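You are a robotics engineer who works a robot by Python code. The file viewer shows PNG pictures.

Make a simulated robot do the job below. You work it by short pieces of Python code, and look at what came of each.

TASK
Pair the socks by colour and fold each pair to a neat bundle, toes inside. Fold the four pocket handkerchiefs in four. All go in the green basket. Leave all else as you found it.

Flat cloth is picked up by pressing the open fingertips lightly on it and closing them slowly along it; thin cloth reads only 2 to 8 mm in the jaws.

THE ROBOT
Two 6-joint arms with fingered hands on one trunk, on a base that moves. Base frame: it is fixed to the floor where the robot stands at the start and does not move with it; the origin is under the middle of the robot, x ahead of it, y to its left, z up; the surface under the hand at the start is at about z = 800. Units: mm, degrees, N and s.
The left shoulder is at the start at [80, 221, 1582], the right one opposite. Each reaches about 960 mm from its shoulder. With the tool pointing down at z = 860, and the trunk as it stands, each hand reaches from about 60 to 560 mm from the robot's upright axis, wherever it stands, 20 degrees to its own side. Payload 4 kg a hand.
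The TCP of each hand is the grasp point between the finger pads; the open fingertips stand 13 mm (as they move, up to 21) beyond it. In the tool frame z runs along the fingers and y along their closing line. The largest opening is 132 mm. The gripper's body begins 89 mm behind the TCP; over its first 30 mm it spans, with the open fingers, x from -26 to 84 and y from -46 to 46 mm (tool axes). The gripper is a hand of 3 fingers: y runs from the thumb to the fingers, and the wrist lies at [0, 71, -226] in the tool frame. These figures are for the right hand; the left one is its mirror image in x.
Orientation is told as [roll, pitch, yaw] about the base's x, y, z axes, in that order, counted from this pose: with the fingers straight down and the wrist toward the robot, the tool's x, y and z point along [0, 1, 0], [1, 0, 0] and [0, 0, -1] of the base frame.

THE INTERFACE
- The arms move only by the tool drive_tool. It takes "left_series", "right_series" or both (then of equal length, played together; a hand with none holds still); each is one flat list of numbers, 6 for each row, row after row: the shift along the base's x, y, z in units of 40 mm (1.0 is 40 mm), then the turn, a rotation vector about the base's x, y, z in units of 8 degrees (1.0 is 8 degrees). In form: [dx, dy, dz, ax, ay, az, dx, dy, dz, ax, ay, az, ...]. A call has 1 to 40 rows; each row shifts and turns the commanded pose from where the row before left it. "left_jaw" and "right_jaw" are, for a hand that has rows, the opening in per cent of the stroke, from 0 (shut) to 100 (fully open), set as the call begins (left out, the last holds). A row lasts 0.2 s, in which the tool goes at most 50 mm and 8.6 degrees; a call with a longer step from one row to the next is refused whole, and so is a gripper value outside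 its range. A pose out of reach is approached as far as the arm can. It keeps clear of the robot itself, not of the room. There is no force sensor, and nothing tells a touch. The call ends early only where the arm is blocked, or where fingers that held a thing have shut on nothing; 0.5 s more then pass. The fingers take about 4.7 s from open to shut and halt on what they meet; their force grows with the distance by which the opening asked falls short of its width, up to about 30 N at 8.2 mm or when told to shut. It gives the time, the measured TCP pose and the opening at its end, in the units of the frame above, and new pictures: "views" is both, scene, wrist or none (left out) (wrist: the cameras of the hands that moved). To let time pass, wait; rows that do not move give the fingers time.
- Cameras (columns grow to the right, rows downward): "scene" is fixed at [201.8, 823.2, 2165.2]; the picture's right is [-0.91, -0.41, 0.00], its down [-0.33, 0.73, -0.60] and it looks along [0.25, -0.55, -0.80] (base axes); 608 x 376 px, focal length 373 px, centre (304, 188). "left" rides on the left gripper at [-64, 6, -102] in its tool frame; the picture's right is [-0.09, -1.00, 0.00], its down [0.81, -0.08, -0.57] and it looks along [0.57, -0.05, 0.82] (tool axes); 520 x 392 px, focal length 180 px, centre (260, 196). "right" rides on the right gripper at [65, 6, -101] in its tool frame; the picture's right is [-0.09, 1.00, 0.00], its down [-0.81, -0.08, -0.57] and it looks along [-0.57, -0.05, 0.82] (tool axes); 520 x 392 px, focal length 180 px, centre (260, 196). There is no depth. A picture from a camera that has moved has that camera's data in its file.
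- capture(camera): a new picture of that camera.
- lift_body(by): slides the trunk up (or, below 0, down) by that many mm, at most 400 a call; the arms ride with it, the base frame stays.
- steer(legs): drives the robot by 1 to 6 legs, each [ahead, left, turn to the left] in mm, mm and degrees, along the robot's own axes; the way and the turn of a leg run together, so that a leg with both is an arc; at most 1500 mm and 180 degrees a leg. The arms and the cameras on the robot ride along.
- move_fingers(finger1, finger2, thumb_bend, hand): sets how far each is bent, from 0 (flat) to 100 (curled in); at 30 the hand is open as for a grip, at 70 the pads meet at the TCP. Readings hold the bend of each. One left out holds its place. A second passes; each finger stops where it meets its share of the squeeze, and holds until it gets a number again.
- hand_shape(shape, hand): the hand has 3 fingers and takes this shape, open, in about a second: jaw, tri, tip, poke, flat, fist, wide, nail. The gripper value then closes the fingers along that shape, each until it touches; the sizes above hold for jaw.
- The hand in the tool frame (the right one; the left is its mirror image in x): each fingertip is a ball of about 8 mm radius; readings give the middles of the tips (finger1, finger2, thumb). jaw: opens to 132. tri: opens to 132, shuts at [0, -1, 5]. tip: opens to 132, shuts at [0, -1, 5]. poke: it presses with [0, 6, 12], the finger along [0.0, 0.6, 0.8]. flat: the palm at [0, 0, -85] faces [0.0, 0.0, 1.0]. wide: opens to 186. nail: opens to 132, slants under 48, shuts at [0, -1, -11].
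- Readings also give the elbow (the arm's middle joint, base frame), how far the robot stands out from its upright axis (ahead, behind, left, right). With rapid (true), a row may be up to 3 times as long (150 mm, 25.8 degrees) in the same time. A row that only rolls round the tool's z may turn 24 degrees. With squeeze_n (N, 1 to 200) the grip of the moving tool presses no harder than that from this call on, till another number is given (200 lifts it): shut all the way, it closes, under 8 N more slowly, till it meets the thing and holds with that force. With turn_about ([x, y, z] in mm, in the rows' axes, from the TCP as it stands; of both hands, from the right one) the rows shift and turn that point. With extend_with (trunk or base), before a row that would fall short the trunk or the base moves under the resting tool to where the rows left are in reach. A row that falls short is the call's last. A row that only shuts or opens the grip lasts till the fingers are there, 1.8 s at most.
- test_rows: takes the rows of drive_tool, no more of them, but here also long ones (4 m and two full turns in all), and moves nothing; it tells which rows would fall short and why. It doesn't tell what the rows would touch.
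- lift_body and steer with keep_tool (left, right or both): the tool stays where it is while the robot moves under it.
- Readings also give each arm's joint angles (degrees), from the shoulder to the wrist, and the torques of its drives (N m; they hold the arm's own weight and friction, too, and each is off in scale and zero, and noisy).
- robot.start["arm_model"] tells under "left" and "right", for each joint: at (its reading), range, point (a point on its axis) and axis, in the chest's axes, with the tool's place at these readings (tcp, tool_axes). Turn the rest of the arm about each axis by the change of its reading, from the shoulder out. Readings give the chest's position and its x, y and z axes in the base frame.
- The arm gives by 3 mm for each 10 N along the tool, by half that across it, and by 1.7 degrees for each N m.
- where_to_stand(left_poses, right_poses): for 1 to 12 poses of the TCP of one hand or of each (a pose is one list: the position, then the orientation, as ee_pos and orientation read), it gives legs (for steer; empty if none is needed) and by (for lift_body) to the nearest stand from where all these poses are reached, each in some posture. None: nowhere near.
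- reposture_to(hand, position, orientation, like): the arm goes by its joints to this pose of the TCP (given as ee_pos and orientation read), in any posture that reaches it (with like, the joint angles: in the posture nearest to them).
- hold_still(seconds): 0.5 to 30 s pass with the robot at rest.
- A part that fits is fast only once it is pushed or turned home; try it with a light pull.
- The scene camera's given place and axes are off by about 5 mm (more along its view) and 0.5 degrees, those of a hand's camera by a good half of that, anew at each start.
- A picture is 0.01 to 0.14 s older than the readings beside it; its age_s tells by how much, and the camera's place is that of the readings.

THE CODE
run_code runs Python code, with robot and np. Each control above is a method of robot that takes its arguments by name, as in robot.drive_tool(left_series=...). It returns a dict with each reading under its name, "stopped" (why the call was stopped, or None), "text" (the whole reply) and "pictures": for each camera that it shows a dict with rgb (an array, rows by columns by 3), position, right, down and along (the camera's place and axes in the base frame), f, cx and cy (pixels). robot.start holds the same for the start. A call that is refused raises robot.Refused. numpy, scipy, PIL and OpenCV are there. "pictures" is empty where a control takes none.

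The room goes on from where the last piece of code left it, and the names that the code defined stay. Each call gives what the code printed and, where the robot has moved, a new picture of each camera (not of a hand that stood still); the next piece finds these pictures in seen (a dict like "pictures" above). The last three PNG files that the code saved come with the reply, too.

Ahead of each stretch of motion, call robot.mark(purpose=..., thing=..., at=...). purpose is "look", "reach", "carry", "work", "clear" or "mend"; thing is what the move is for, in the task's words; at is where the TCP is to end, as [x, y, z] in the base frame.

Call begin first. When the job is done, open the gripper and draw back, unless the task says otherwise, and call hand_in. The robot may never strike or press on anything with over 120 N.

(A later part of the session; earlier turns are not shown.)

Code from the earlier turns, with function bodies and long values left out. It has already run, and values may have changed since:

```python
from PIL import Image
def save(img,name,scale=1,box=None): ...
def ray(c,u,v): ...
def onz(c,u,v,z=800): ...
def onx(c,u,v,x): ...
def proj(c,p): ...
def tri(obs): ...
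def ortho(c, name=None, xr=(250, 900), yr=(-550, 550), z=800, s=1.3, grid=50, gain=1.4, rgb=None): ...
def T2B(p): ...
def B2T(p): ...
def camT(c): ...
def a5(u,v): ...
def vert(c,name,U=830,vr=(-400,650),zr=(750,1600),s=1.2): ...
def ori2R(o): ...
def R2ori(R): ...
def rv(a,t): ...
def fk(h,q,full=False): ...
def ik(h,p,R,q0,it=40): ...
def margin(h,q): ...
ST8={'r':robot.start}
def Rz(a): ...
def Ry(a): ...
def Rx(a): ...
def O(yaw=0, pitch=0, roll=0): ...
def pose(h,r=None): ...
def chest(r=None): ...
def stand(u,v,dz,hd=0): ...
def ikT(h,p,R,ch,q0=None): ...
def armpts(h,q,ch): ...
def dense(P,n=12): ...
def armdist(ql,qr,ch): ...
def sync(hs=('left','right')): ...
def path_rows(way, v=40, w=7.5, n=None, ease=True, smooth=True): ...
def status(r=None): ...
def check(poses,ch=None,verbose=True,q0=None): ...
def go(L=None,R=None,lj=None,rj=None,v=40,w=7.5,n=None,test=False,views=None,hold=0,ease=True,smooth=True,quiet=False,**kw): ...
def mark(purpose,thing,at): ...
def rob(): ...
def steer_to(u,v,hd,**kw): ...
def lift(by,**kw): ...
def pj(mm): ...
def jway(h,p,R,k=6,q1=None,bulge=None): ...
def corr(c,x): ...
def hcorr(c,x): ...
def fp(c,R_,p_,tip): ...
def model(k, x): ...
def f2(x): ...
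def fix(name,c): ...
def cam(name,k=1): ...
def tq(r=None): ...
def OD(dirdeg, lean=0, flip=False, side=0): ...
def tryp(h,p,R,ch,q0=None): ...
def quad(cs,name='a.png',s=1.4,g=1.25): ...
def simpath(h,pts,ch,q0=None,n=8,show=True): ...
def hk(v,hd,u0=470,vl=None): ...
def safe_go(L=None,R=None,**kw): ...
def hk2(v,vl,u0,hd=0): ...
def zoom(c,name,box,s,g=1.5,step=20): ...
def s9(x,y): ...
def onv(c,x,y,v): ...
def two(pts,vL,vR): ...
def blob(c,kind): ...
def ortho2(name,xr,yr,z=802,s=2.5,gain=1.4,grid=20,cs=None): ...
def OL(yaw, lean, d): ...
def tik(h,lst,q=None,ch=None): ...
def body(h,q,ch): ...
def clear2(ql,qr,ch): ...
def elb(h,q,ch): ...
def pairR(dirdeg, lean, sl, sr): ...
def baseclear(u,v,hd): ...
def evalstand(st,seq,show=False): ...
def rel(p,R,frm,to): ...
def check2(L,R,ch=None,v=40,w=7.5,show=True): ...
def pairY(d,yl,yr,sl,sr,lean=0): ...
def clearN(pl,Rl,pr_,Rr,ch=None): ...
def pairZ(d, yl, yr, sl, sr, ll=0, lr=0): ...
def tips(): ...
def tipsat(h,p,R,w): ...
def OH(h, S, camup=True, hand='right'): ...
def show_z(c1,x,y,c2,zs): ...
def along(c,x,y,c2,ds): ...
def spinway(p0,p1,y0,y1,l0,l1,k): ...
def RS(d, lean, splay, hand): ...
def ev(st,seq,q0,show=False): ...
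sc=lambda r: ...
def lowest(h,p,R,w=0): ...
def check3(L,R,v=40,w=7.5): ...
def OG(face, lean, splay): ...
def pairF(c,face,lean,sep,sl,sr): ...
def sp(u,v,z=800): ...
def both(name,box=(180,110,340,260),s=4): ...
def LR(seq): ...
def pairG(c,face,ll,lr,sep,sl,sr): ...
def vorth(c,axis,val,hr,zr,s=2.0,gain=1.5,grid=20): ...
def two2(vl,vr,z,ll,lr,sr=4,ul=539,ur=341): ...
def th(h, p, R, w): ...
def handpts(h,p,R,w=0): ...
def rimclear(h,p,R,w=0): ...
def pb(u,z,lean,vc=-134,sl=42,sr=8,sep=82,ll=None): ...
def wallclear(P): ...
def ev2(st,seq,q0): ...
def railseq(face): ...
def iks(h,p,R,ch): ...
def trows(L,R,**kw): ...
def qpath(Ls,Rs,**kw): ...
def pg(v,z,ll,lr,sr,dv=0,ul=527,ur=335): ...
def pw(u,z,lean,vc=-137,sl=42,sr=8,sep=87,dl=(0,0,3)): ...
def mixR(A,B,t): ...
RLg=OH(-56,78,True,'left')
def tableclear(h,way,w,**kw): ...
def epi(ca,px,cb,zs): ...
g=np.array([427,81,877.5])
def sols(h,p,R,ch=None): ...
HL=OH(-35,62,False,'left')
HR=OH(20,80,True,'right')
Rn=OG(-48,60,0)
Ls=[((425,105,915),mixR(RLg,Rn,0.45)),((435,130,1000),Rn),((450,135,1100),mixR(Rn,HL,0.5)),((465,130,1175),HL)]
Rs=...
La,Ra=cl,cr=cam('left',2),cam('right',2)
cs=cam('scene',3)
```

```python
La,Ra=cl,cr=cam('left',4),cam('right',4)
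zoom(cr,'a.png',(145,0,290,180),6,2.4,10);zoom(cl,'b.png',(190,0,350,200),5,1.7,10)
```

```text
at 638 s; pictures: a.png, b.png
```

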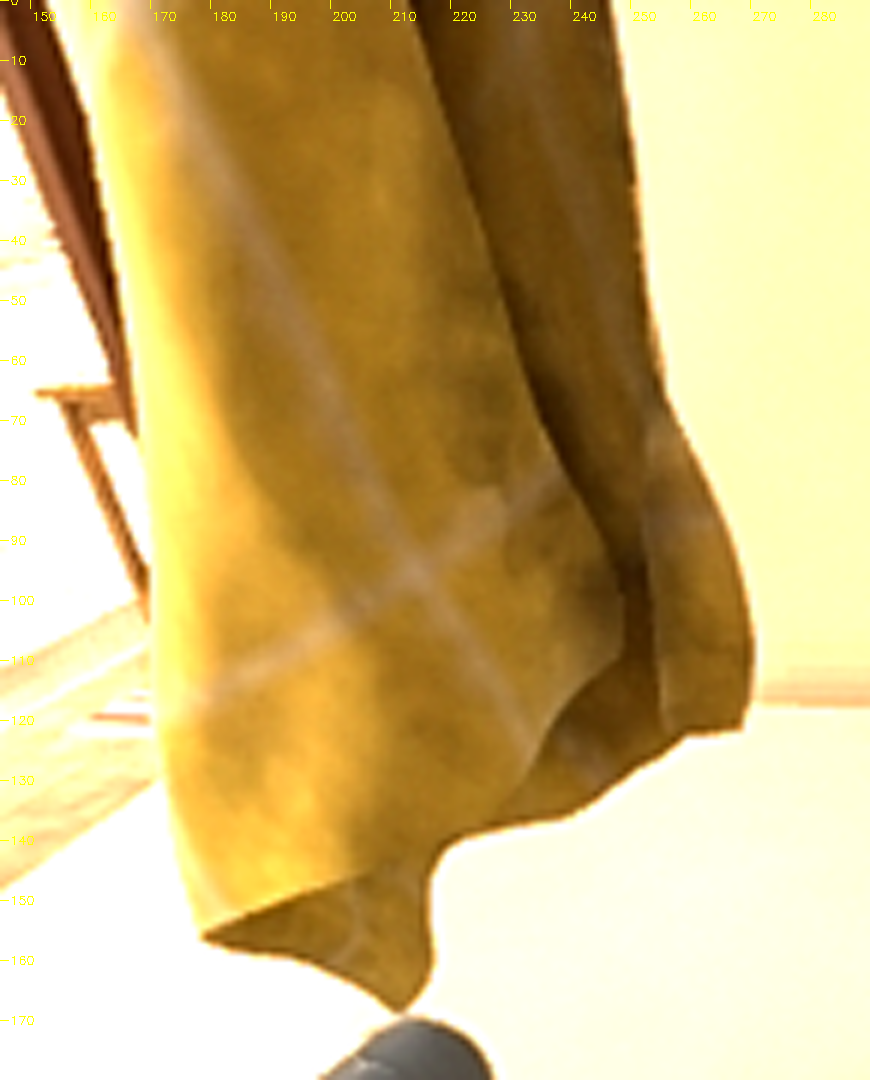

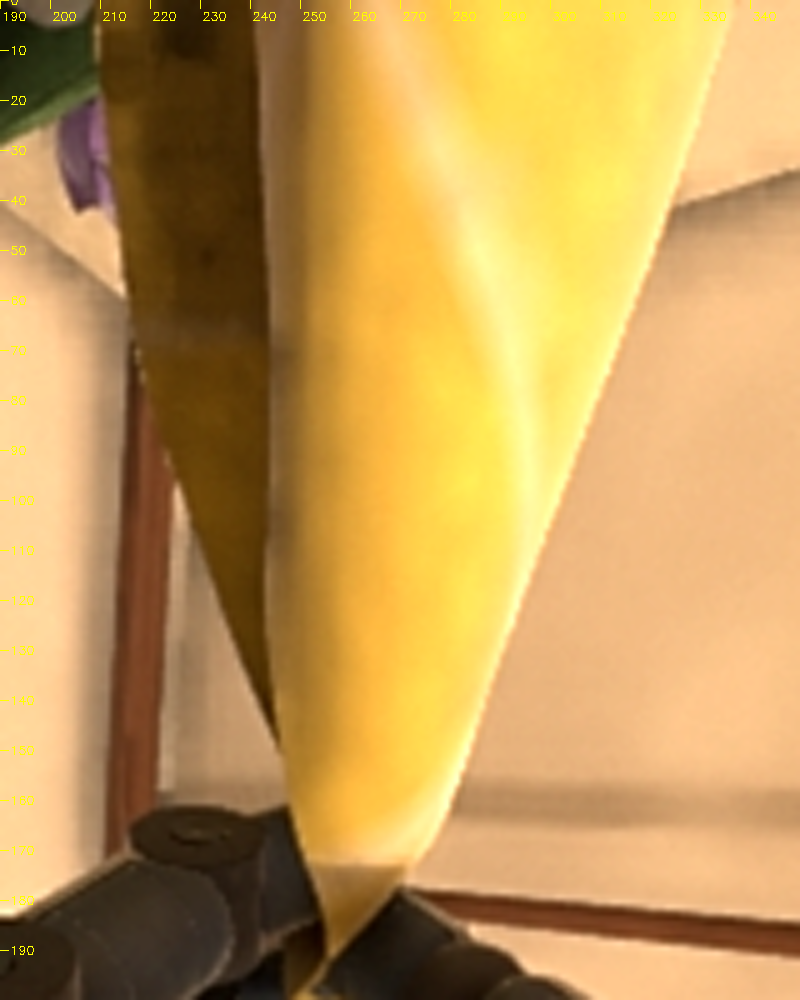

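```python
A=pose('left')[0]+pose('left')[1][:,2]*5
def onsph(c,px,C,rad):
    o,d=ray(c,*px);b=d@(C-o);disc=b*b-((C-o)@(C-o)-rad*rad)
    return [(o+d*(b+s*np.sqrt(disc))).round(1) for s in(-1,1)] if disc>0 else None
print('B',onsph(cr,(249,108),A,226),'X',onsph(cr,(214,96),A,np.hypot(186,24)),'edge40',onsph(cr,(238,78),A,186.7),'bottom40',onsph(cr,(233,127),A,np.hypot(226,24)))
print('D',onsph(cr,(256,122),A,224))
print(tri([(cr,214,96),(cs,336,207)]),tri([(cr,178.5,156),(cs,317.5,221)]),tri([(cr,211.5,168),(cs,317.5,221)]))
for nm,px in(('B',(249,108)),('X',(214,96)),('mid',(176,119)),('b120',(182,154))):
    o,d=ray(cr,*px);print(nm,[((o+d*t).round().tolist(),proj(cs,o+d*t)[0].round().tolist()) for t in(200,220,240,260,280)])
o,d=ray(cl,241,0);print('edge in left cam',[((o+d*t).round().tolist(),proj(cr,o+d*t)[0].round().tolist()) for t in(100,120,140,160,180)])
```

```text
B [array([ 319.2,   26.6, 1037.6]), array([536.1, 125. , 958.2])] X [array([ 364. ,   72.1, 1028.5]), array([490.5, 156.7, 990. ])] edge40 [array([ 364.4,   51.9, 1038.7]), array([ 538.2,  137.9, 1001. ])] bottom40 [array([ 319.5,   36.2, 1028.7]), array([486.5, 133.7, 947.5])]
D [array([ 331.8,   29.3, 1026.2]), array([495. ,  97.9, 953.4])]
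(array([421.84847894, 132.34985192, 994.98518109]), [np.float64(21.839963706951558), np.float64(21.839963706951487)]) (array([441.71623086, 211.74049371, 921.11764865]), [np.float64(7.618985401081615), np.float64(7.6189854010817895)]) (array([465.45366157, 183.78111982, 876.42289731]), [np.float64(0.505983883965989), np.float64(0.5059838839658575)])
B [([419.0, 72.0, 1001.0], [345.0, 191.0]), ([436.0, 80.0, 995.0], [340.0, 191.0]), ([454.0, 88.0, 988.0], [335.0, 191.0]), ([471.0, 95.0, 982.0], [331.0, 191.0]), ([488.0, 103.0, 976.0], [326.0, 191.0])]
X [([407.0, 101.0, 1015.0], [344.0, 195.0]), ([424.0, 112.0, 1010.0], [339.0, 195.0]), ([440.0, 123.0, 1005.0], [333.0, 196.0]), ([456.0, 133.0, 1001.0], [328.0, 196.0]), ([472.0, 144.0, 996.0], [323.0, 197.0])]
mid [([379.0, 130.0, 1004.0], [345.0, 205.0]), ([393.0, 144.0, 998.0], [340.0, 207.0]), ([406.0, 157.0, 992.0], [335.0, 208.0]), ([419.0, 171.0, 986.0], [330.0, 210.0]), ([432.0, 185.0, 980.0], [325.0, 211.0])]
b120 [([365.0, 127.0, 975.0], [348.0, 211.0]), ([377.0, 140.0, 966.0], [343.0, 213.0]), ([389.0, 153.0, 957.0], [339.0, 215.0]), ([401.0, 167.0, 948.0], [334.0, 217.0]), ([413.0, 180.0, 939.0], [329.0, 219.0])]
edge in left cam [([418.0, 149.0, 1102.0], [132.0, -40.0]), ([429.0, 138.0, 1089.0], [162.0, -14.0]), ([441.0, 128.0, 1076.0], [187.0, 7.0]), ([452.0, 118.0, 1063.0], [208.0, 25.0]), ([464.0, 107.0, 1051.0], [227.0, 40.0])]
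at 638 s; pictures: none, as the robot has not moved
```

```python
for hd in(-80,-100,-120):
    print(hd,[[q.round().astype(int).tolist() for q in sols('left',(450,110,1170),OH(hd,S,False,'left'))] for S in(45,62)])
for hd in(45,60,70):
    print(hd,[[q.round().astype(int).tolist() for q in sols('right',(420,80,975),OH(hd,S,True,'right'))] for S in(65,80)])
```

```text
-80 [[[-14, -4, 0, 135, -2, -74, -121]], [[-8, -12, 0, 133, 12, -52, -120]]]
-100 [[[-6, 2, 0, 129, 22, -77, -143]], [[1, -4, 0, 125, 41, -64, -147]]]
-120 [[[-1, 9, 0, 119, 40, -85, -160]], [[4, 7, 0, 113, 57, -78, -161]]]
45 [[[-2, 0, 0, 85, 70, -102, 7]], [[1, 2, 0, 73, 79, -102, -11]]]
60 [[[-1, 9, 0, 74, 66, -115, -1]], [[1, 12, 0, 60, 73, -115, -17]]]
70 [[], []]
at 638 s; pictures: none, as the robot has not moved
```

```python
HL=OH(-110,58,False,'left');HR=OH(42,80,True,'right')
Ls=[((468,132,1175),HL)];Rs=[((385,12,985),HR)]
check3(Ls,Rs,w=7)
mark('mend','yellow handkerchief',(385,12,985))
r=safe_go(Ls,Rs,w=7,hold=4)
La,Ra=cl,cr=cam('left',2),cam('right',3);cs=cam('scene',3)
zoom(cr,'a.png',(160,0,340,200),5,2.2,10);zoom(cs,'b.png',(290,150,400,260),8,1.5,10);zoom(cl,'c.png',(170,0,350,200),4,1.7,10)
```

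```text
[203, 204, 206, 208, 206, 205, 204, 203, 202, 201, 200, 200] [14, 12, 11, 11, 11, 12, 12, 10, 9, 7, 5, 4]
t 641.7 stopped None
  left [ 468.2  131.6 1176. ] err [ 0.2 -0.4  1. ] rot err 0.2 w 0.0 bend [73.0, 72.0, 71.0] q [9, 4, 0, 119, 51, -78, -157]
  right [385.4  11.2 987.3] err [ 0.4 -0.8  2.3] rot err 0.2 w 46.0 bend [57.0, 56.0, 56.0] q [11, -2, 0, 81, 77, -109, -9]
at 645 s; pictures: scene, right, left, a.png, b.png, c.png
```

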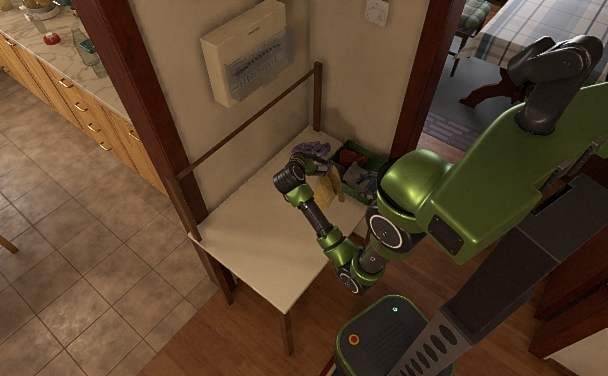

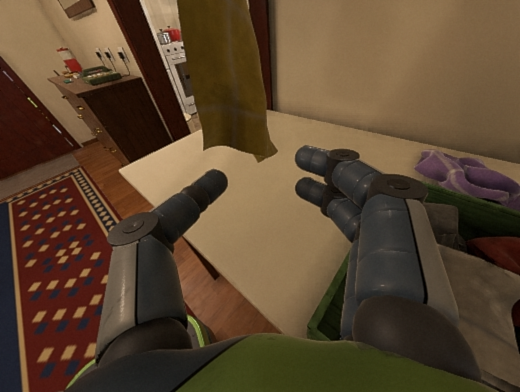

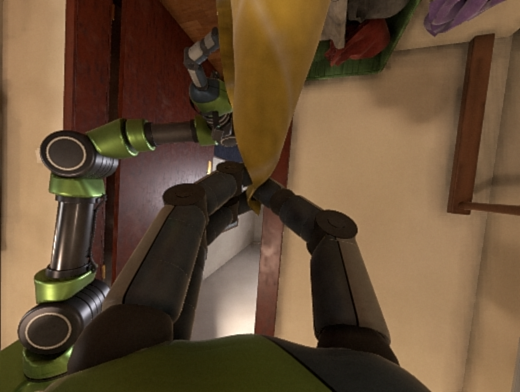

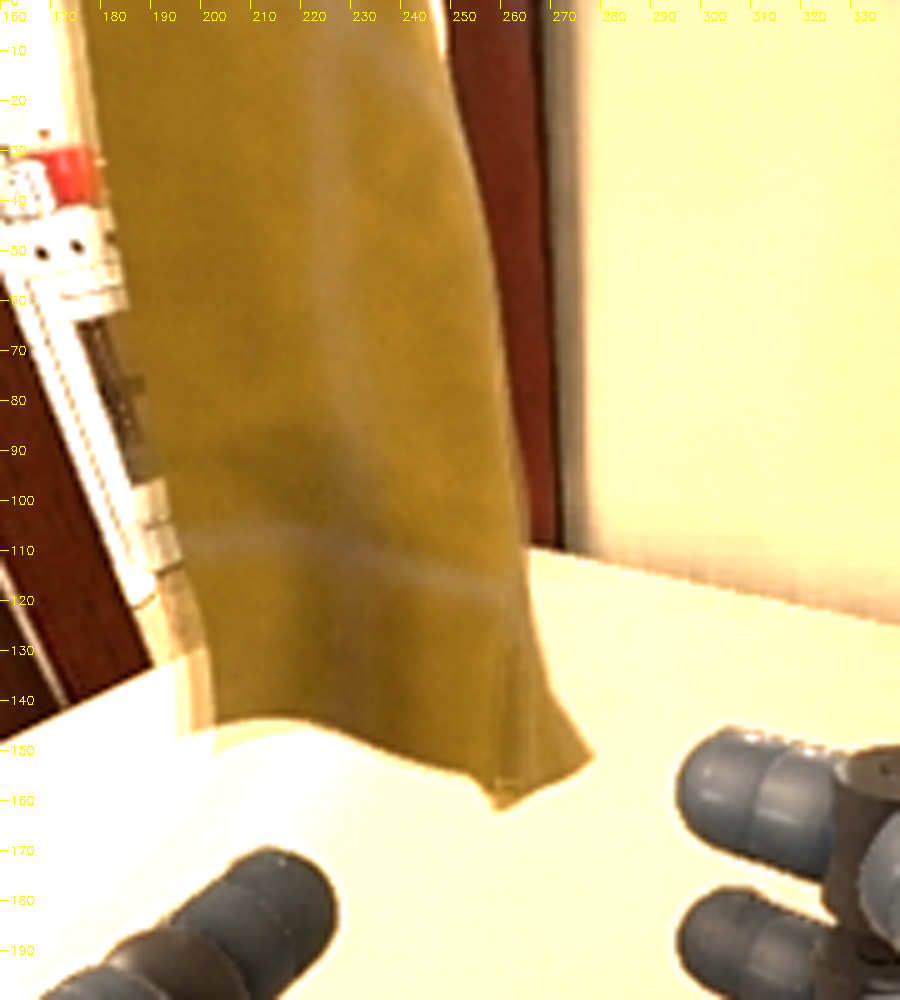

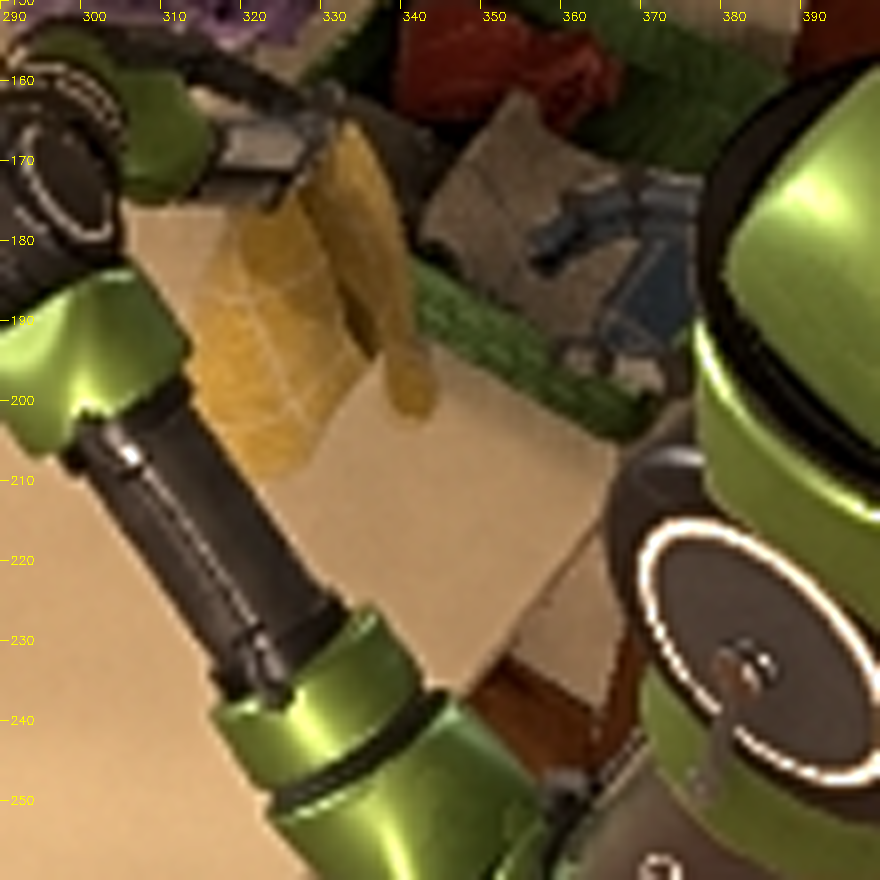

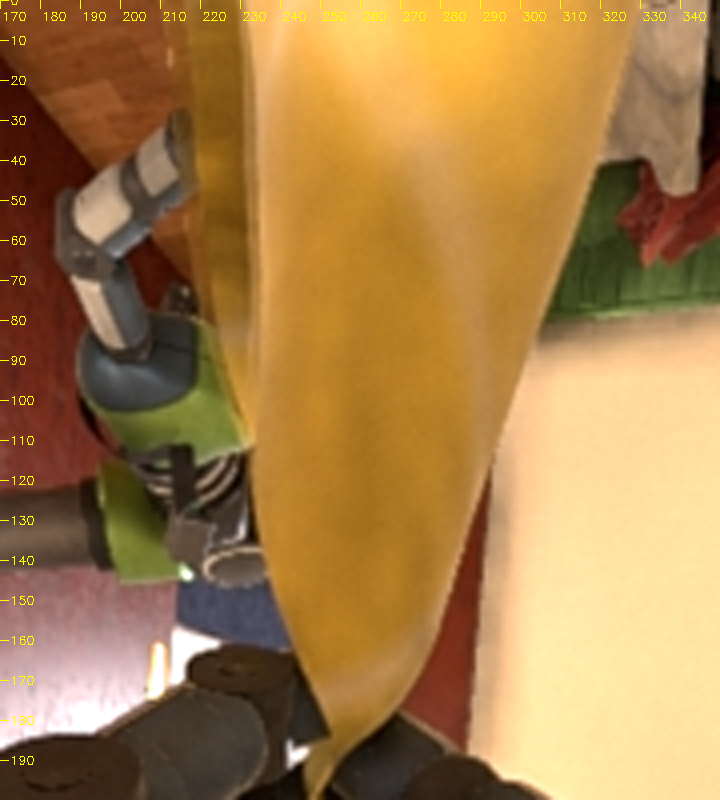

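```python
status()
La,Ra=cl,cr=cam('left',2),cam('right',3);cs=cam('scene',6)
zoom(cs,'b.png',(305,155,365,220),14,1.5,5);zoom(cr,'a.png',(160,0,340,200),5,2.0,10)
for nm,px in(('D',(202.5,145)),('D40',(197,108)),('X',(229,110)),('b40',(231,148))):
    o,d=ray(cr,*px);print(nm,[((o+d*t).round().tolist(),proj(cs,o+d*t)[0].round(1).tolist()) for t in(150,170,190,210,230)])
A=pose('left')[0]+pose('left')[1][:,2]*5
print('B from scene',onsph(cs,(336,194),A,212),'D from scene',onsph(cs,(342,203),A,215))
```

```text
t 641.7 stopped None
  left [ 468.2  131.6 1176. ] err [ 0.2 -0.4  1. ] rot err 0.2 w 0.0 bend [73.0, 72.0, 71.0] q [9, 4, 0, 119, 51, -78, -157]
  right [385.4  11.2 987.3] err [ 0.4 -0.8  2.3] rot err 0.2 w 46.0 bend [57.0, 56.0, 56.0] q [11, -2, 0, 81, 77, -109, -9]
D [([382.0, 67.0, 999.0], [353.9, 194.8]), ([391.0, 83.0, 990.0], [349.5, 197.7]), ([399.0, 99.0, 982.0], [345.2, 200.7]), ([407.0, 115.0, 973.0], [340.9, 203.6]), ([415.0, 131.0, 964.0], [336.7, 206.5])]
D40 [([391.0, 72.0, 1023.0], [351.8, 191.0]), ([400.0, 89.0, 1017.0], [347.1, 193.5]), ([410.0, 106.0, 1011.0], [342.4, 195.9]), ([419.0, 123.0, 1006.0], [337.8, 198.4]), ([428.0, 140.0, 1000.0], [333.1, 200.9])]
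X [([409.0, 59.0, 1017.0], [349.8, 187.3]), ([420.0, 74.0, 1011.0], [344.9, 189.3]), ([432.0, 89.0, 1005.0], [340.1, 191.2]), ([443.0, 104.0, 999.0], [335.2, 193.2]), ([455.0, 119.0, 992.0], [330.4, 195.1])]
b40 [([398.0, 53.0, 993.0], [352.2, 191.5]), ([408.0, 68.0, 983.0], [347.7, 194.0]), ([419.0, 82.0, 974.0], [343.3, 196.5]), ([429.0, 96.0, 964.0], [338.9, 198.9]), ([439.0, 110.0, 954.0], [334.5, 201.3])]
B from scene [array([ 341.1,  273.3, 1262.5]), array([450.8,  85. , 966.3])] D from scene [array([ 318.3,  271. , 1233.4]), array([407. , 107. , 967.9])]
at 645 s; pictures: b.png, a.png
```

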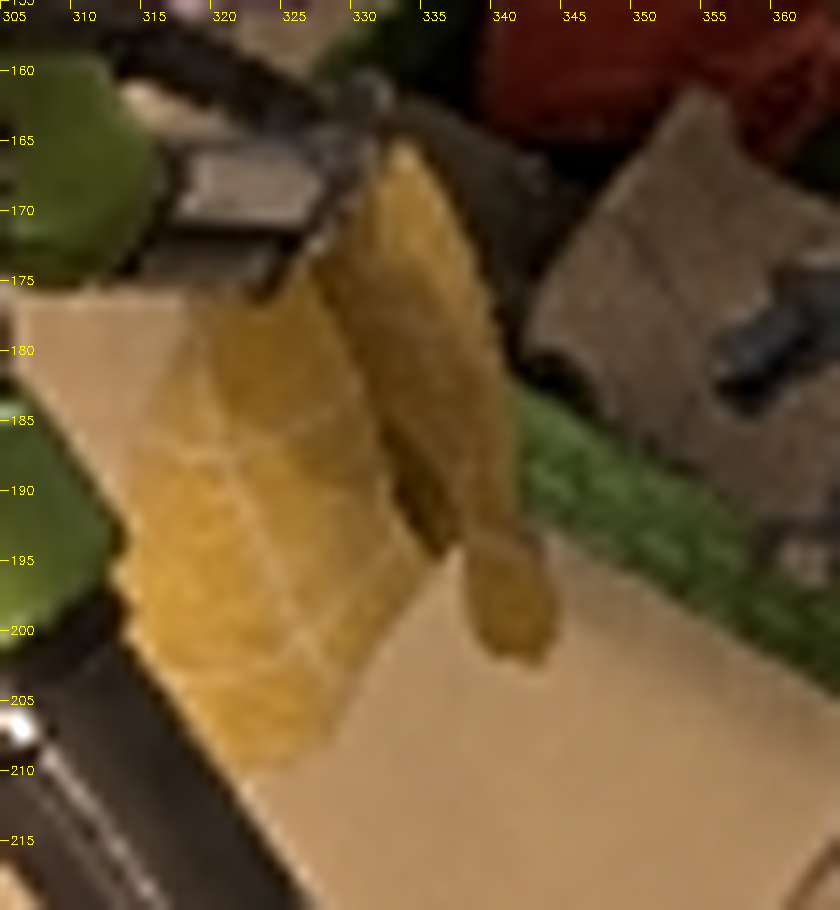

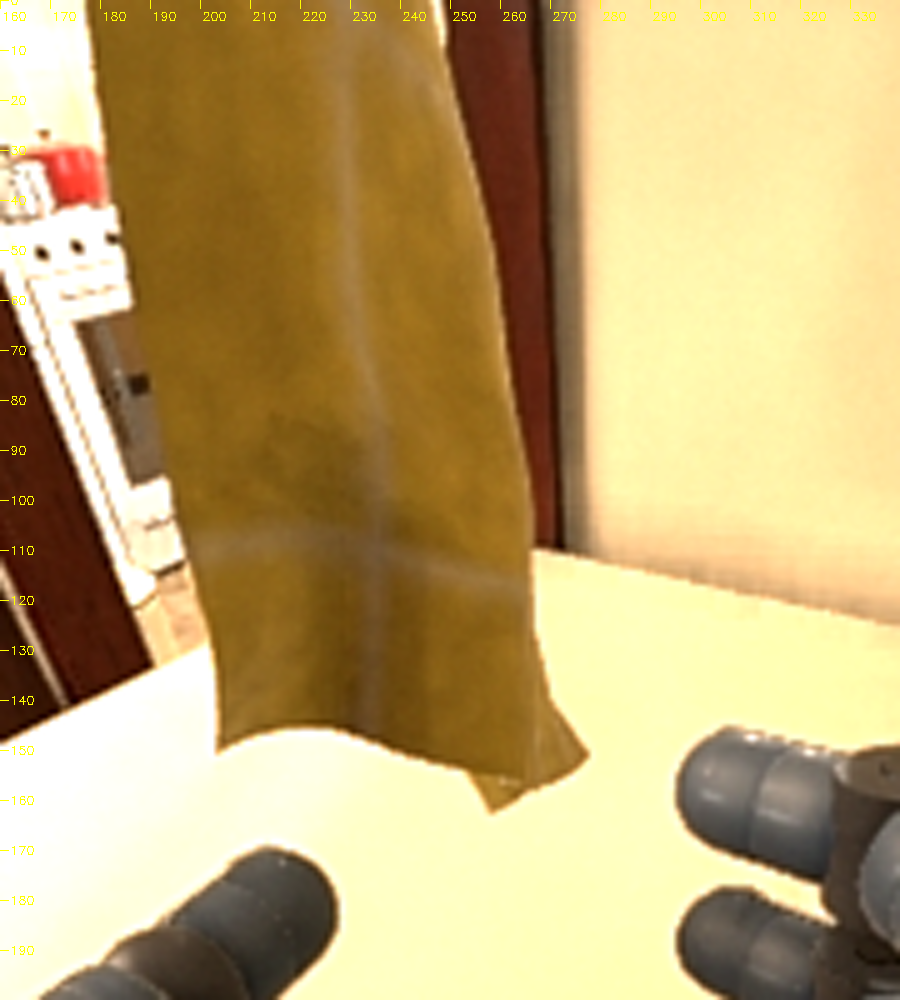

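```python
q0=np.array(ST8['r']['left_joint angles'],float)
for hd,S in[(-110,55),(-120,50),(-130,50),(-120,40),(-135,40),(-140,55)]:
    q=q0.copy();o=[]
    for p in[(527,160,1040),(527,80,1000),(527,12,895),(527,90,835)]:
        q,e=ikT('left',np.array(p,float),OH(hd,S,False,'left'),chest(),q);o.append((q.round().astype(int).tolist(),round(e)))
    print(hd,S,o,lowest('left',np.array([527,90,835.]),OH(hd,S,False,'left')))
```

```text
-110 55 [([11, 7, 0, 94, 55, -66, -172], 24), ([1, 9, 0, 84, 54, -54, -172], 24), ([-6, 20, 0, 52, 71, -37, -172], 111), ([6, 30, 0, 21, 92, -44, -172], 231)] (np.float64(814.3), 1)
-120 50 [([10, 12, 0, 91, 54, -74, -172], 47), ([0, 15, 0, 80, 53, -62, -172], 49), ([-6, 27, 0, 44, 67, -44, -172], 133), ([5, 28, 0, 31, 75, -48, -172], 277)] (np.float64(814.6), 1)
-130 50 [([9, 17, 0, 83, 57, -81, -172], 74), ([1, 21, 0, 71, 57, -69, -172], 83), ([-4, 39, 0, 22, 74, -50, -172], 181), ([4, 33, 0, 25, 75, -53, -172], 204)] (np.float64(814.6), 1)
-120 40 [([6, 11, 0, 96, 44, -75, -172], 40), ([-3, 14, 0, 86, 41, -63, -172], 33), ([-10, 22, 0, 57, 48, -43, -172], 80), ([0, 24, 0, 43, 62, -44, -172], 164)] (np.float64(815.5), 1)
-135 40 [([6, 18, 0, 87, 50, -84, -172], 86), ([-2, 21, 0, 75, 48, -72, -172], 88), ([-8, 39, 0, 28, 61, -50, -172], 181), ([2, 35, 0, 27, 64, -52, -172], 291)] (np.float64(815.5), 1)
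-140 55 [([10, 25, 0, 69, 63, -88, -172], 104), ([1, 30, 0, 53, 64, -76, -172], 125), ([-3, 50, 0, 8, 80, -60, -172], 246), ([5, 49, 0, 5, 81, -63, -172], 294)] (np.float64(814.3), 1)
at 645 s; pictures: none, as the robot has not moved
```

```python
HL=OH(-45,58,False,'left');HR=OH(18,78,True,'right')
Ls=[((468,132,1175),HL)];Rs=[((385,25,990),HR)]
check3(Ls,Rs,w=6.5)
mark('mend','yellow handkerchief',(385,25,990))
r=safe_go(Ls,Rs,w=6.5,hold=5)
robot.hold_still(seconds=1.0)
La,Ra=cl,cr=cam('left',2),cam('right',3);cs=cam('scene',5)
zoom(cr,'a.png',(160,0,340,200),5,2.0,10);zoom(cs,'b.png',(295,155,375,230),11,1.5,5);zoom(cl,'c.png',(150,0,350,200),4,1.7,10)
```

```text
[199, 198, 197, 196, 195, 194, 193, 192, 188, 182, 176, 174] [5, 8, 10, 12, 15, 13, 11, 11, 10, 10, 11, 11]
t 648.6 stopped None
  left [ 467.7  131.8 1176.4] err [-0.3 -0.2  1.4] rot err 0.4 w 0.0 bend [72.0, 72.0, 72.0] q [-26, -14, 0, 137, -42, -71, -74]
  right [385.2  23.7 992.5] err [ 0.2 -1.3  2.5] rot err 0.1 w 46.0 bend [57.0, 56.0, 56.0] q [3, -17, 0, 96, 82, -78, -2]
at 651 s; pictures: scene, right, left, a.png, b.png, c.png
```

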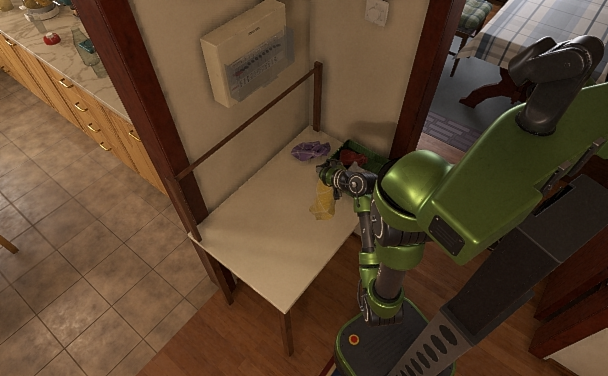

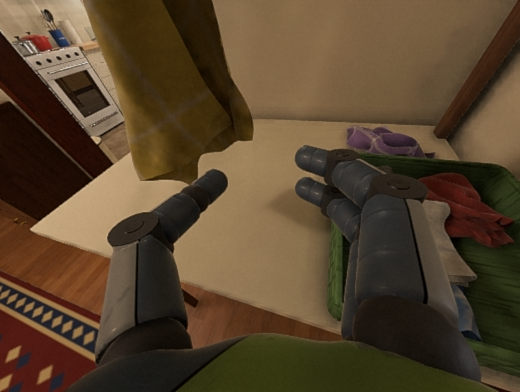

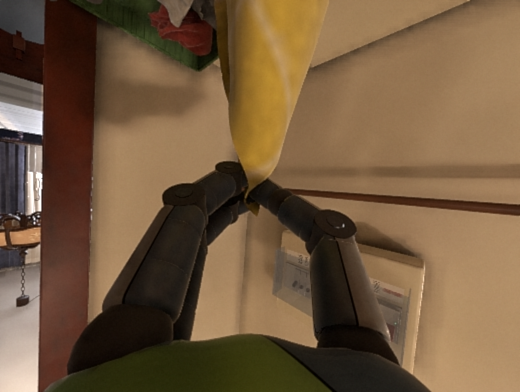

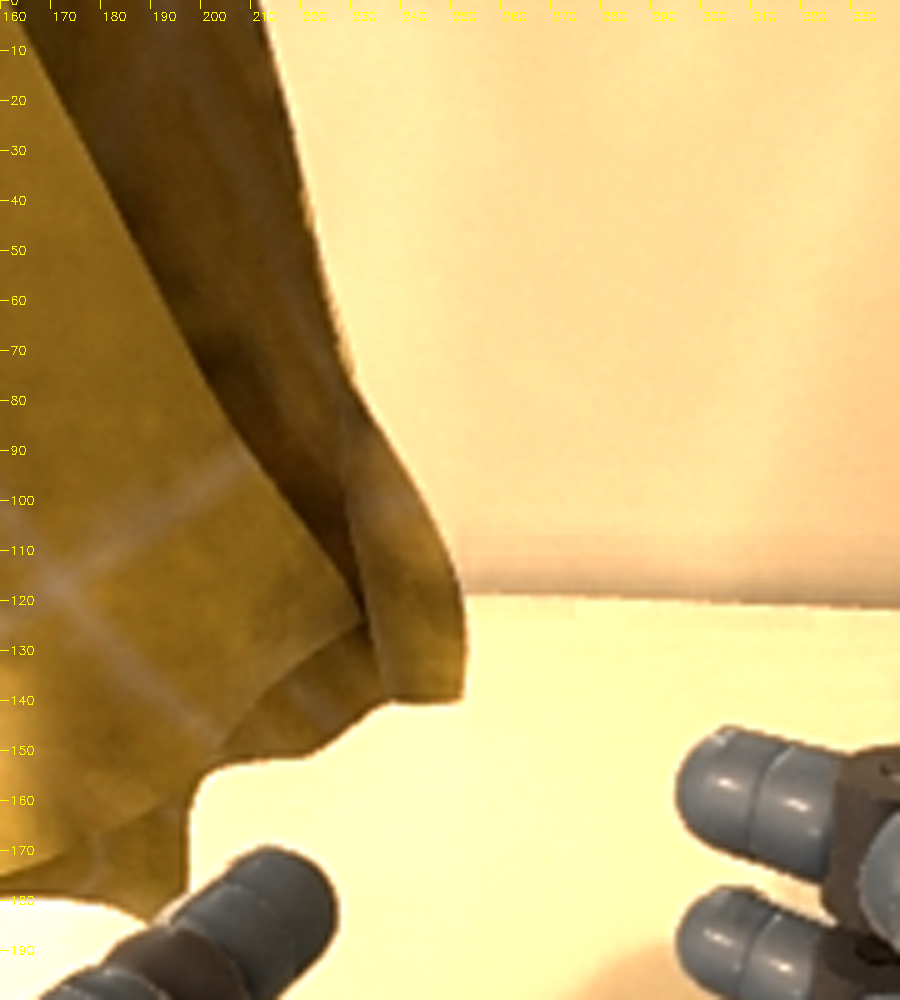

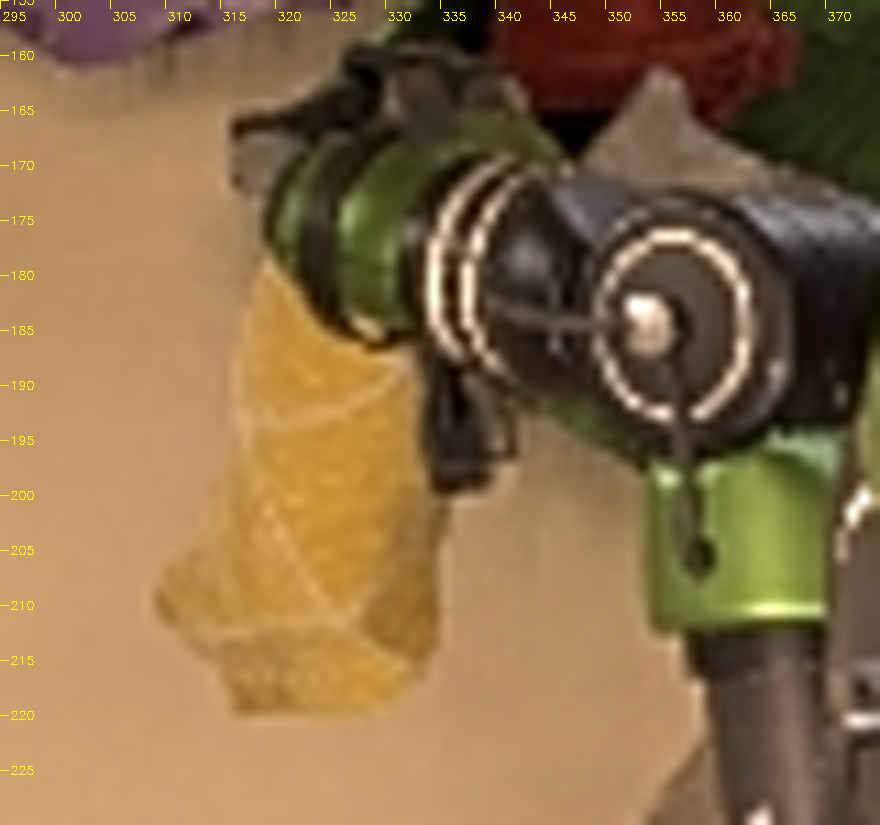

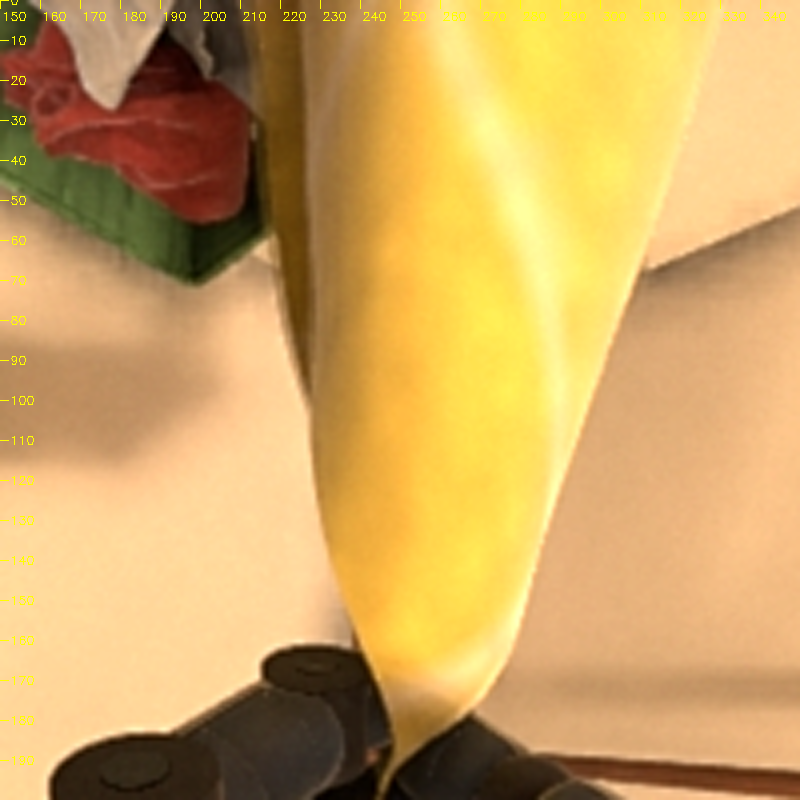

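```python
A0=np.array([466.7,127.6,1173.4]);A1=pose('left')[0]+pose('left')[1][:,2]*5
for nm,p in(('D',(403,107,972)),('D40',(410,107,1011)),('X',(428,84,1007)),('b40',(424,89,969)),('B',(451,85,966))):
    q=A1+Rz(65)@(np.array(p)-A0);print(nm,q.round(),proj(cr,q)[0].round(1),proj(cs,q)[0].round(1))
for px in[(252.5,140),(237,140),(246,104),(230,104),(232,123)]:
    print(px,[onz(cr,*px,z).round().tolist() for z in((960,970,980) if px[1]>120 else (995,1005,1015))])
zoom(cr,'a.png',(205,60,275,160),10,2.6,10)
```

```text
D [462.  62. 972.] [248.9 142.3] [337. 188.]
D40 [ 465.   69. 1011.] [237.7 102.6] [336.1 182.7]
X [ 494.   75. 1007.] [242.6  95.9] [329.1 180.8]
b40 [488.  74. 969.] [247.2 132.5] [330.1 187.2]
B [503.  97. 966.] [235.  127.8] [323.7 189.4]
(252.5, 140) [[487.0, 68.0, 960.0], [471.0, 62.0, 970.0], [455.0, 55.0, 980.0]]
(237, 140) [[485.0, 88.0, 960.0], [469.0, 79.0, 970.0], [453.0, 71.0, 980.0]]
(246, 104) [[505.0, 77.0, 995.0], [479.0, 66.0, 1005.0], [453.0, 55.0, 1015.0]]
(230, 104) [[504.0, 97.0, 995.0], [478.0, 84.0, 1005.0], [453.0, 70.0, 1015.0]]
(232, 123) [[527.0, 113.0, 960.0], [508.0, 102.0, 970.0], [488.0, 91.0, 980.0]]
at 651 s; pictures: a.png
```

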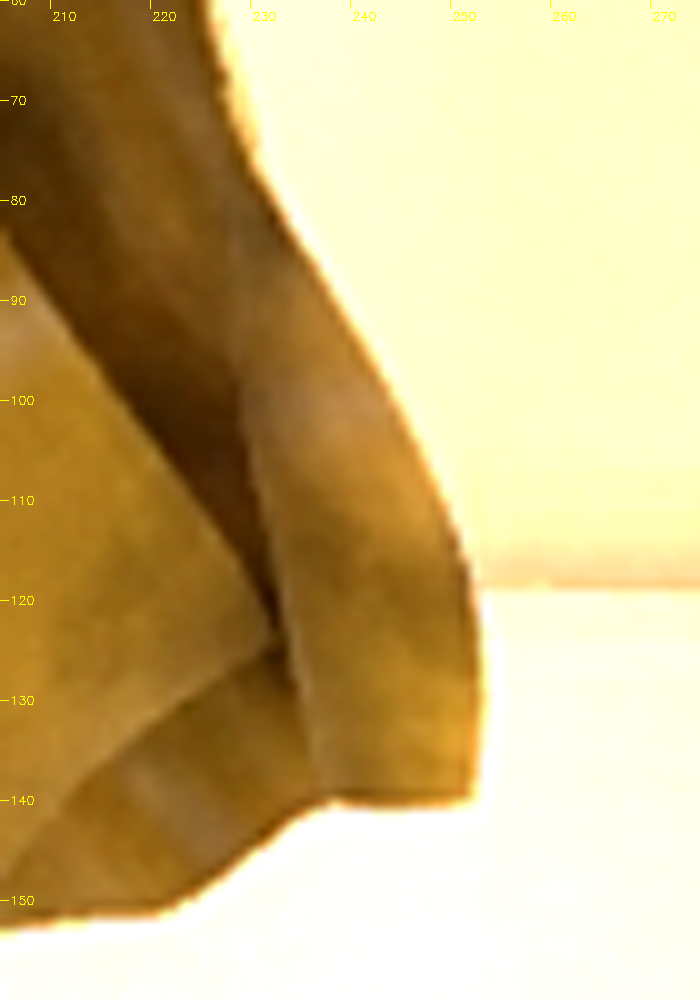

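```python
cr0=cr;HR=OH(24,78,True,'right')
r=safe_go(None,[((445,52,988),HR)],v=22,rj=28)
cr=cam('right',3)
zoom(cr,'a.png',(170,60,340,230),6,2.2,10)
```

```text
t 652.4 stopped None
  left [ 467.6  131.9 1176.6] err [-0.4 -0.1  1.6] rot err 0.4 w 0.0 bend [72.0, 72.0, 72.0] q [-26, -14, 0, 137, -42, -71, -74]
  right [445.7  51.1 990.9] err [ 0.7 -0.9  2.9] rot err 0.1 w 36.9 bend [59.0, 59.0, 59.0] q [-3, -7, 0, 87, 82, -78, -1]
at 652 s; pictures: scene, right, a.png
```

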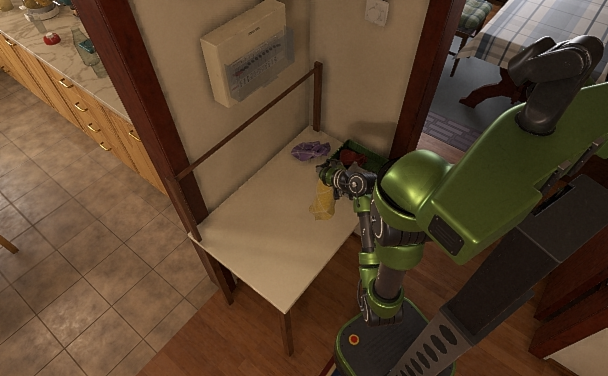

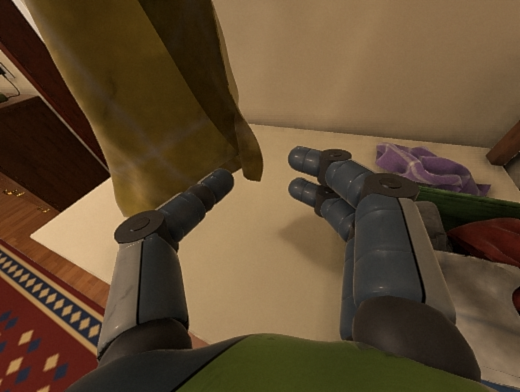

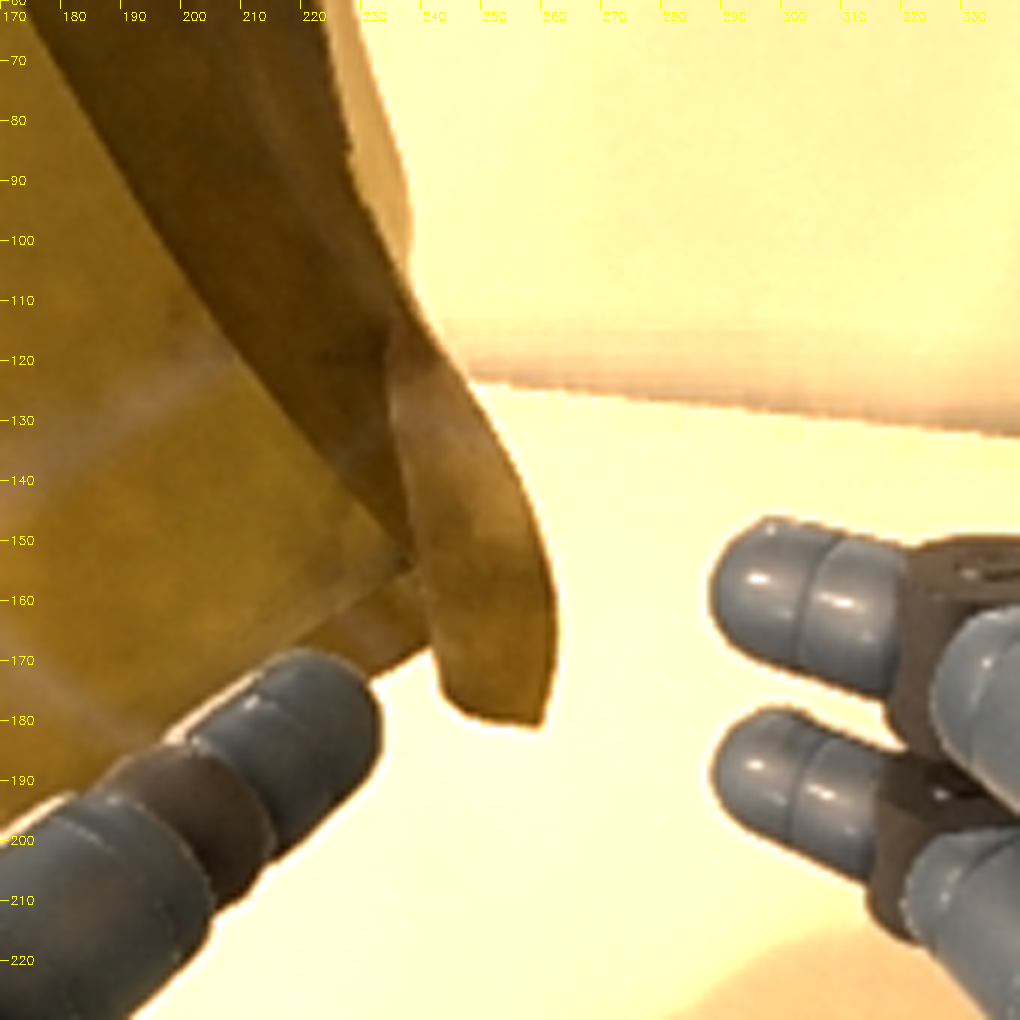

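```python
print('D',tri([(cr0,252,140),(cr,260,181.3)]))
print('D40',tri([(cr0,245,101),(cr,253,134)]))
print('ridge bottom',tri([(cr0,237.5,140),(cr,244,176)]))
print('B',tri([(cr0,232,123),(cr,238,154)]))
tips()
```

```text
D (array([458.36182416,  57.63351095, 977.90544808]), [np.float64(0.8558537246881561), np.float64(0.8558537246881629)])
D40 (array([ 463.49165884,   61.07826203, 1013.80219772]), [np.float64(0.7501808379261307), np.float64(0.7501808379261483)])
ridge bottom (array([467.28432628,  77.99671673, 971.01404282]), [np.float64(0.11806121050599255), np.float64(0.11806121050602039)])
B (array([476.94206799,  85.68651456, 985.61445832]), [np.float64(0.30629384669034226), np.float64(0.30629384669042803)])
left [[-11.7, 1.3, 6.0], [12.6, 2.4, 5.2], [0.0, -1.6, 1.8]] [[465.8, 131.8, 1163.5], [473.7, 122.3, 1184.5], [469.8, 131.9, 1175.6]]
right [[11.8, 26.6, 5.4], [-12.4, 25.4, 5.0], [0.5, -27.3, 4.1]] [[463.6, 29.9, 1001.3], [458.1, 28.9, 977.7], [438.3, 77.7, 990.6]]
at 652 s; pictures: none, as the robot has not moved
```

```python
HR=OH(40,78,True,'right');g=np.array([462,67,988.])
mark('mend','yellow handkerchief',g)
r=safe_go(None,[(g,HR)],v=12,w=6)
cr1=cam('right',2)
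r=go(None,[(None,None)],rj=0,hold=6);tips()
cr=cam('right',2)
Image.fromarray(np.clip(np.concatenate([c['rgb'][70:240,160:340] for c in(cr1,cr)],1)*2.0,0,255).astype(np.uint8)).resize((1440,680),Image.LANCZOS).save('a.png')
```

```text
t 654.5 stopped None
  left [ 467.8  131.8 1176.5] err [-0.2 -0.2  1.5] rot err 0.4 w 0.0 bend [72.0, 72.0, 72.0] q [-26, -14, 0, 137, -42, -71, -74]
  right [462.6  66.9 989.7] err [ 0.6 -0.1  1.7] rot err 0.2 w 36.9 bend [59.0, 59.0, 59.0] q [-2, 4, 0, 75, 79, -95, -5]
t 657.3 stopped None
  left [ 467.8  131.8 1176.4] err [-0.2 -0.2  1.4] rot err 0.4 w 0.0 bend [72.0, 72.0, 72.0] q [-26, -14, 0, 137, -42, -71, -74]
  right [462.5  67.  989.7] err [0.5 0.  1.7] rot err 0.1 w 0.0 bend [72.0, 72.0, 70.0] q [-2, 4, 0, 75, 79, -95, -5]
left [[-11.7, 1.3, 6.0], [12.6, 2.4, 5.2], [0.0, -1.6, 1.8]] [[466.1, 131.8, 1163.3], [473.9, 122.2, 1184.3], [470.0, 131.9, 1175.4]]
right [[12.4, 4.2, 4.8], [-12.1, 3.2, 6.1], [0.8, -3.3, 4.2]] [[470.7, 68.5, 1000.8], [467.2, 66.8, 976.6], [463.6, 72.3, 989.6]]
at 658 s; pictures: scene, right, a.png
```

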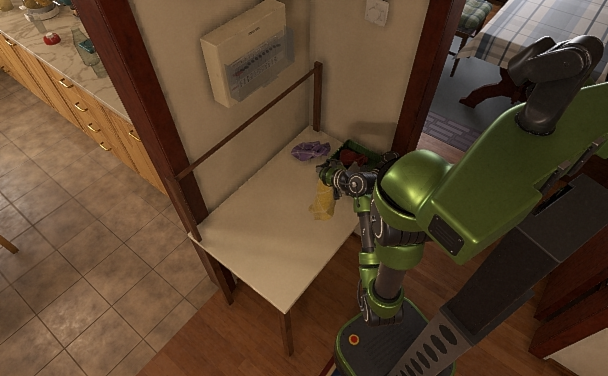

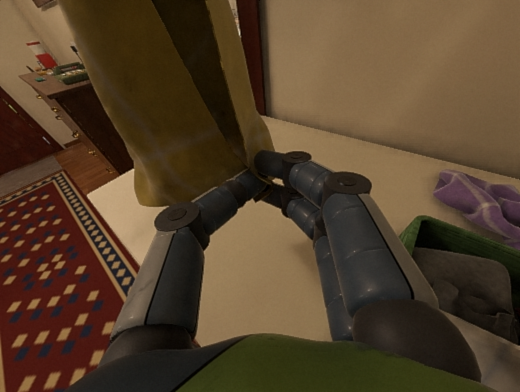

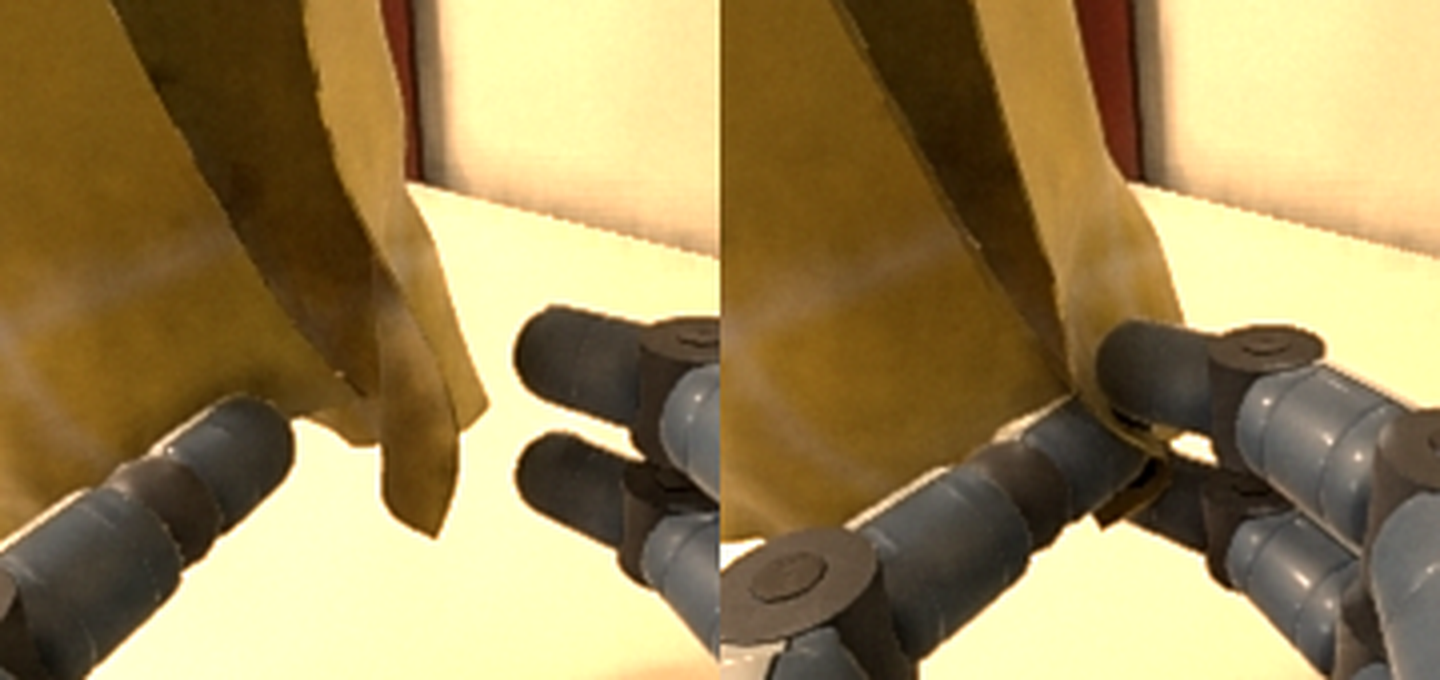

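```python
HL=OH(-82,55,False,'left');Rn=OG(0,60,5)
Ls=[((462,190,1143),OH(-62,57,False,'left')),((445,232,1090),HL)]
Rs=[((455,50,1035),mixR(HR,Rn,0.5)),((445,46,1090),Rn)]
qpath(Ls,Rs,v=24)
mark('mend','yellow handkerchief',(445,139,1090))
r=safe_go(Ls,Rs,v=24,hold=3)
La,Ra=cl,cr=cam('left',2),cam('right',2);cs=cam('scene',3)
quad([cl,cr],'a.png',g=1.5);zoom(cs,'b.png',(285,150,395,260),8,1.5,10)
```

```text
[-27, -13, 0, 136, -42, -71, -74] [0, 4, 0, 77, 76, -96, -5] wall 99 arms 127
[-23, -15, 0, 137, -37, -66, -79] [-1, 2, 0, 84, 70, -96, -3] wall 103 arms 123
[-19, -17, 0, 138, -31, -61, -84] [-2, 1, 0, 90, 64, -95, -2] wall 110 arms 120
[-14, -19, 0, 138, -24, -57, -90] [-3, -1, 0, 96, 58, -95, -1] wall 119 arms 117
[-10, -20, 0, 138, -16, -54, -97] [-4, -2, 0, 101, 51, -95, 0] wall 132 arms 116
[-5, -21, 0, 137, -8, -51, -106] [-6, -2, 0, 106, 44, -95, 1] wall 147 arms 114
[0, -21, 0, 136, 2, -50, -115] [-9, -3, 0, 110, 37, -95, 2] wall 164 arms 114
[4, -21, 0, 135, 12, -50, -125] [-12, -4, 0, 114, 30, -96, 2] wall 183 arms 115
[8, -21, 0, 134, 20, -51, -135] [-15, -4, 0, 118, 22, -96, 3] wall 203 arms 117
[12, -20, 0, 132, 28, -52, -143] [-18, -5, 0, 120, 14, -97, 3] wall 224 arms 120
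[15, -20, 0, 130, 35, -55, -151] [-22, -5, 0, 123, 6, -97, 3] wall 246 arms 124
[16, -19, 0, 128, 38, -56, -155] [-24, -5, 0, 124, 2, -98, 3] wall 256 arms 126
t 661.5 stopped None
  left [ 444.9  231.7 1091.2] err [-0.1 -0.3  1.2] rot err 0.2 w 0.0 bend [73.0, 72.0, 72.0] q [20, -19, 0, 128, 42, -58, -158]
  right [ 445.8   45.5 1091.7] err [ 0.8 -0.5  1.7] rot err 0.1 w 0.0 bend [72.0, 71.0, 70.0] q [-27, -4, 0, 123, 0, -98, 5]
at 662 s; pictures: scene, right, left, a.png, b.png
```

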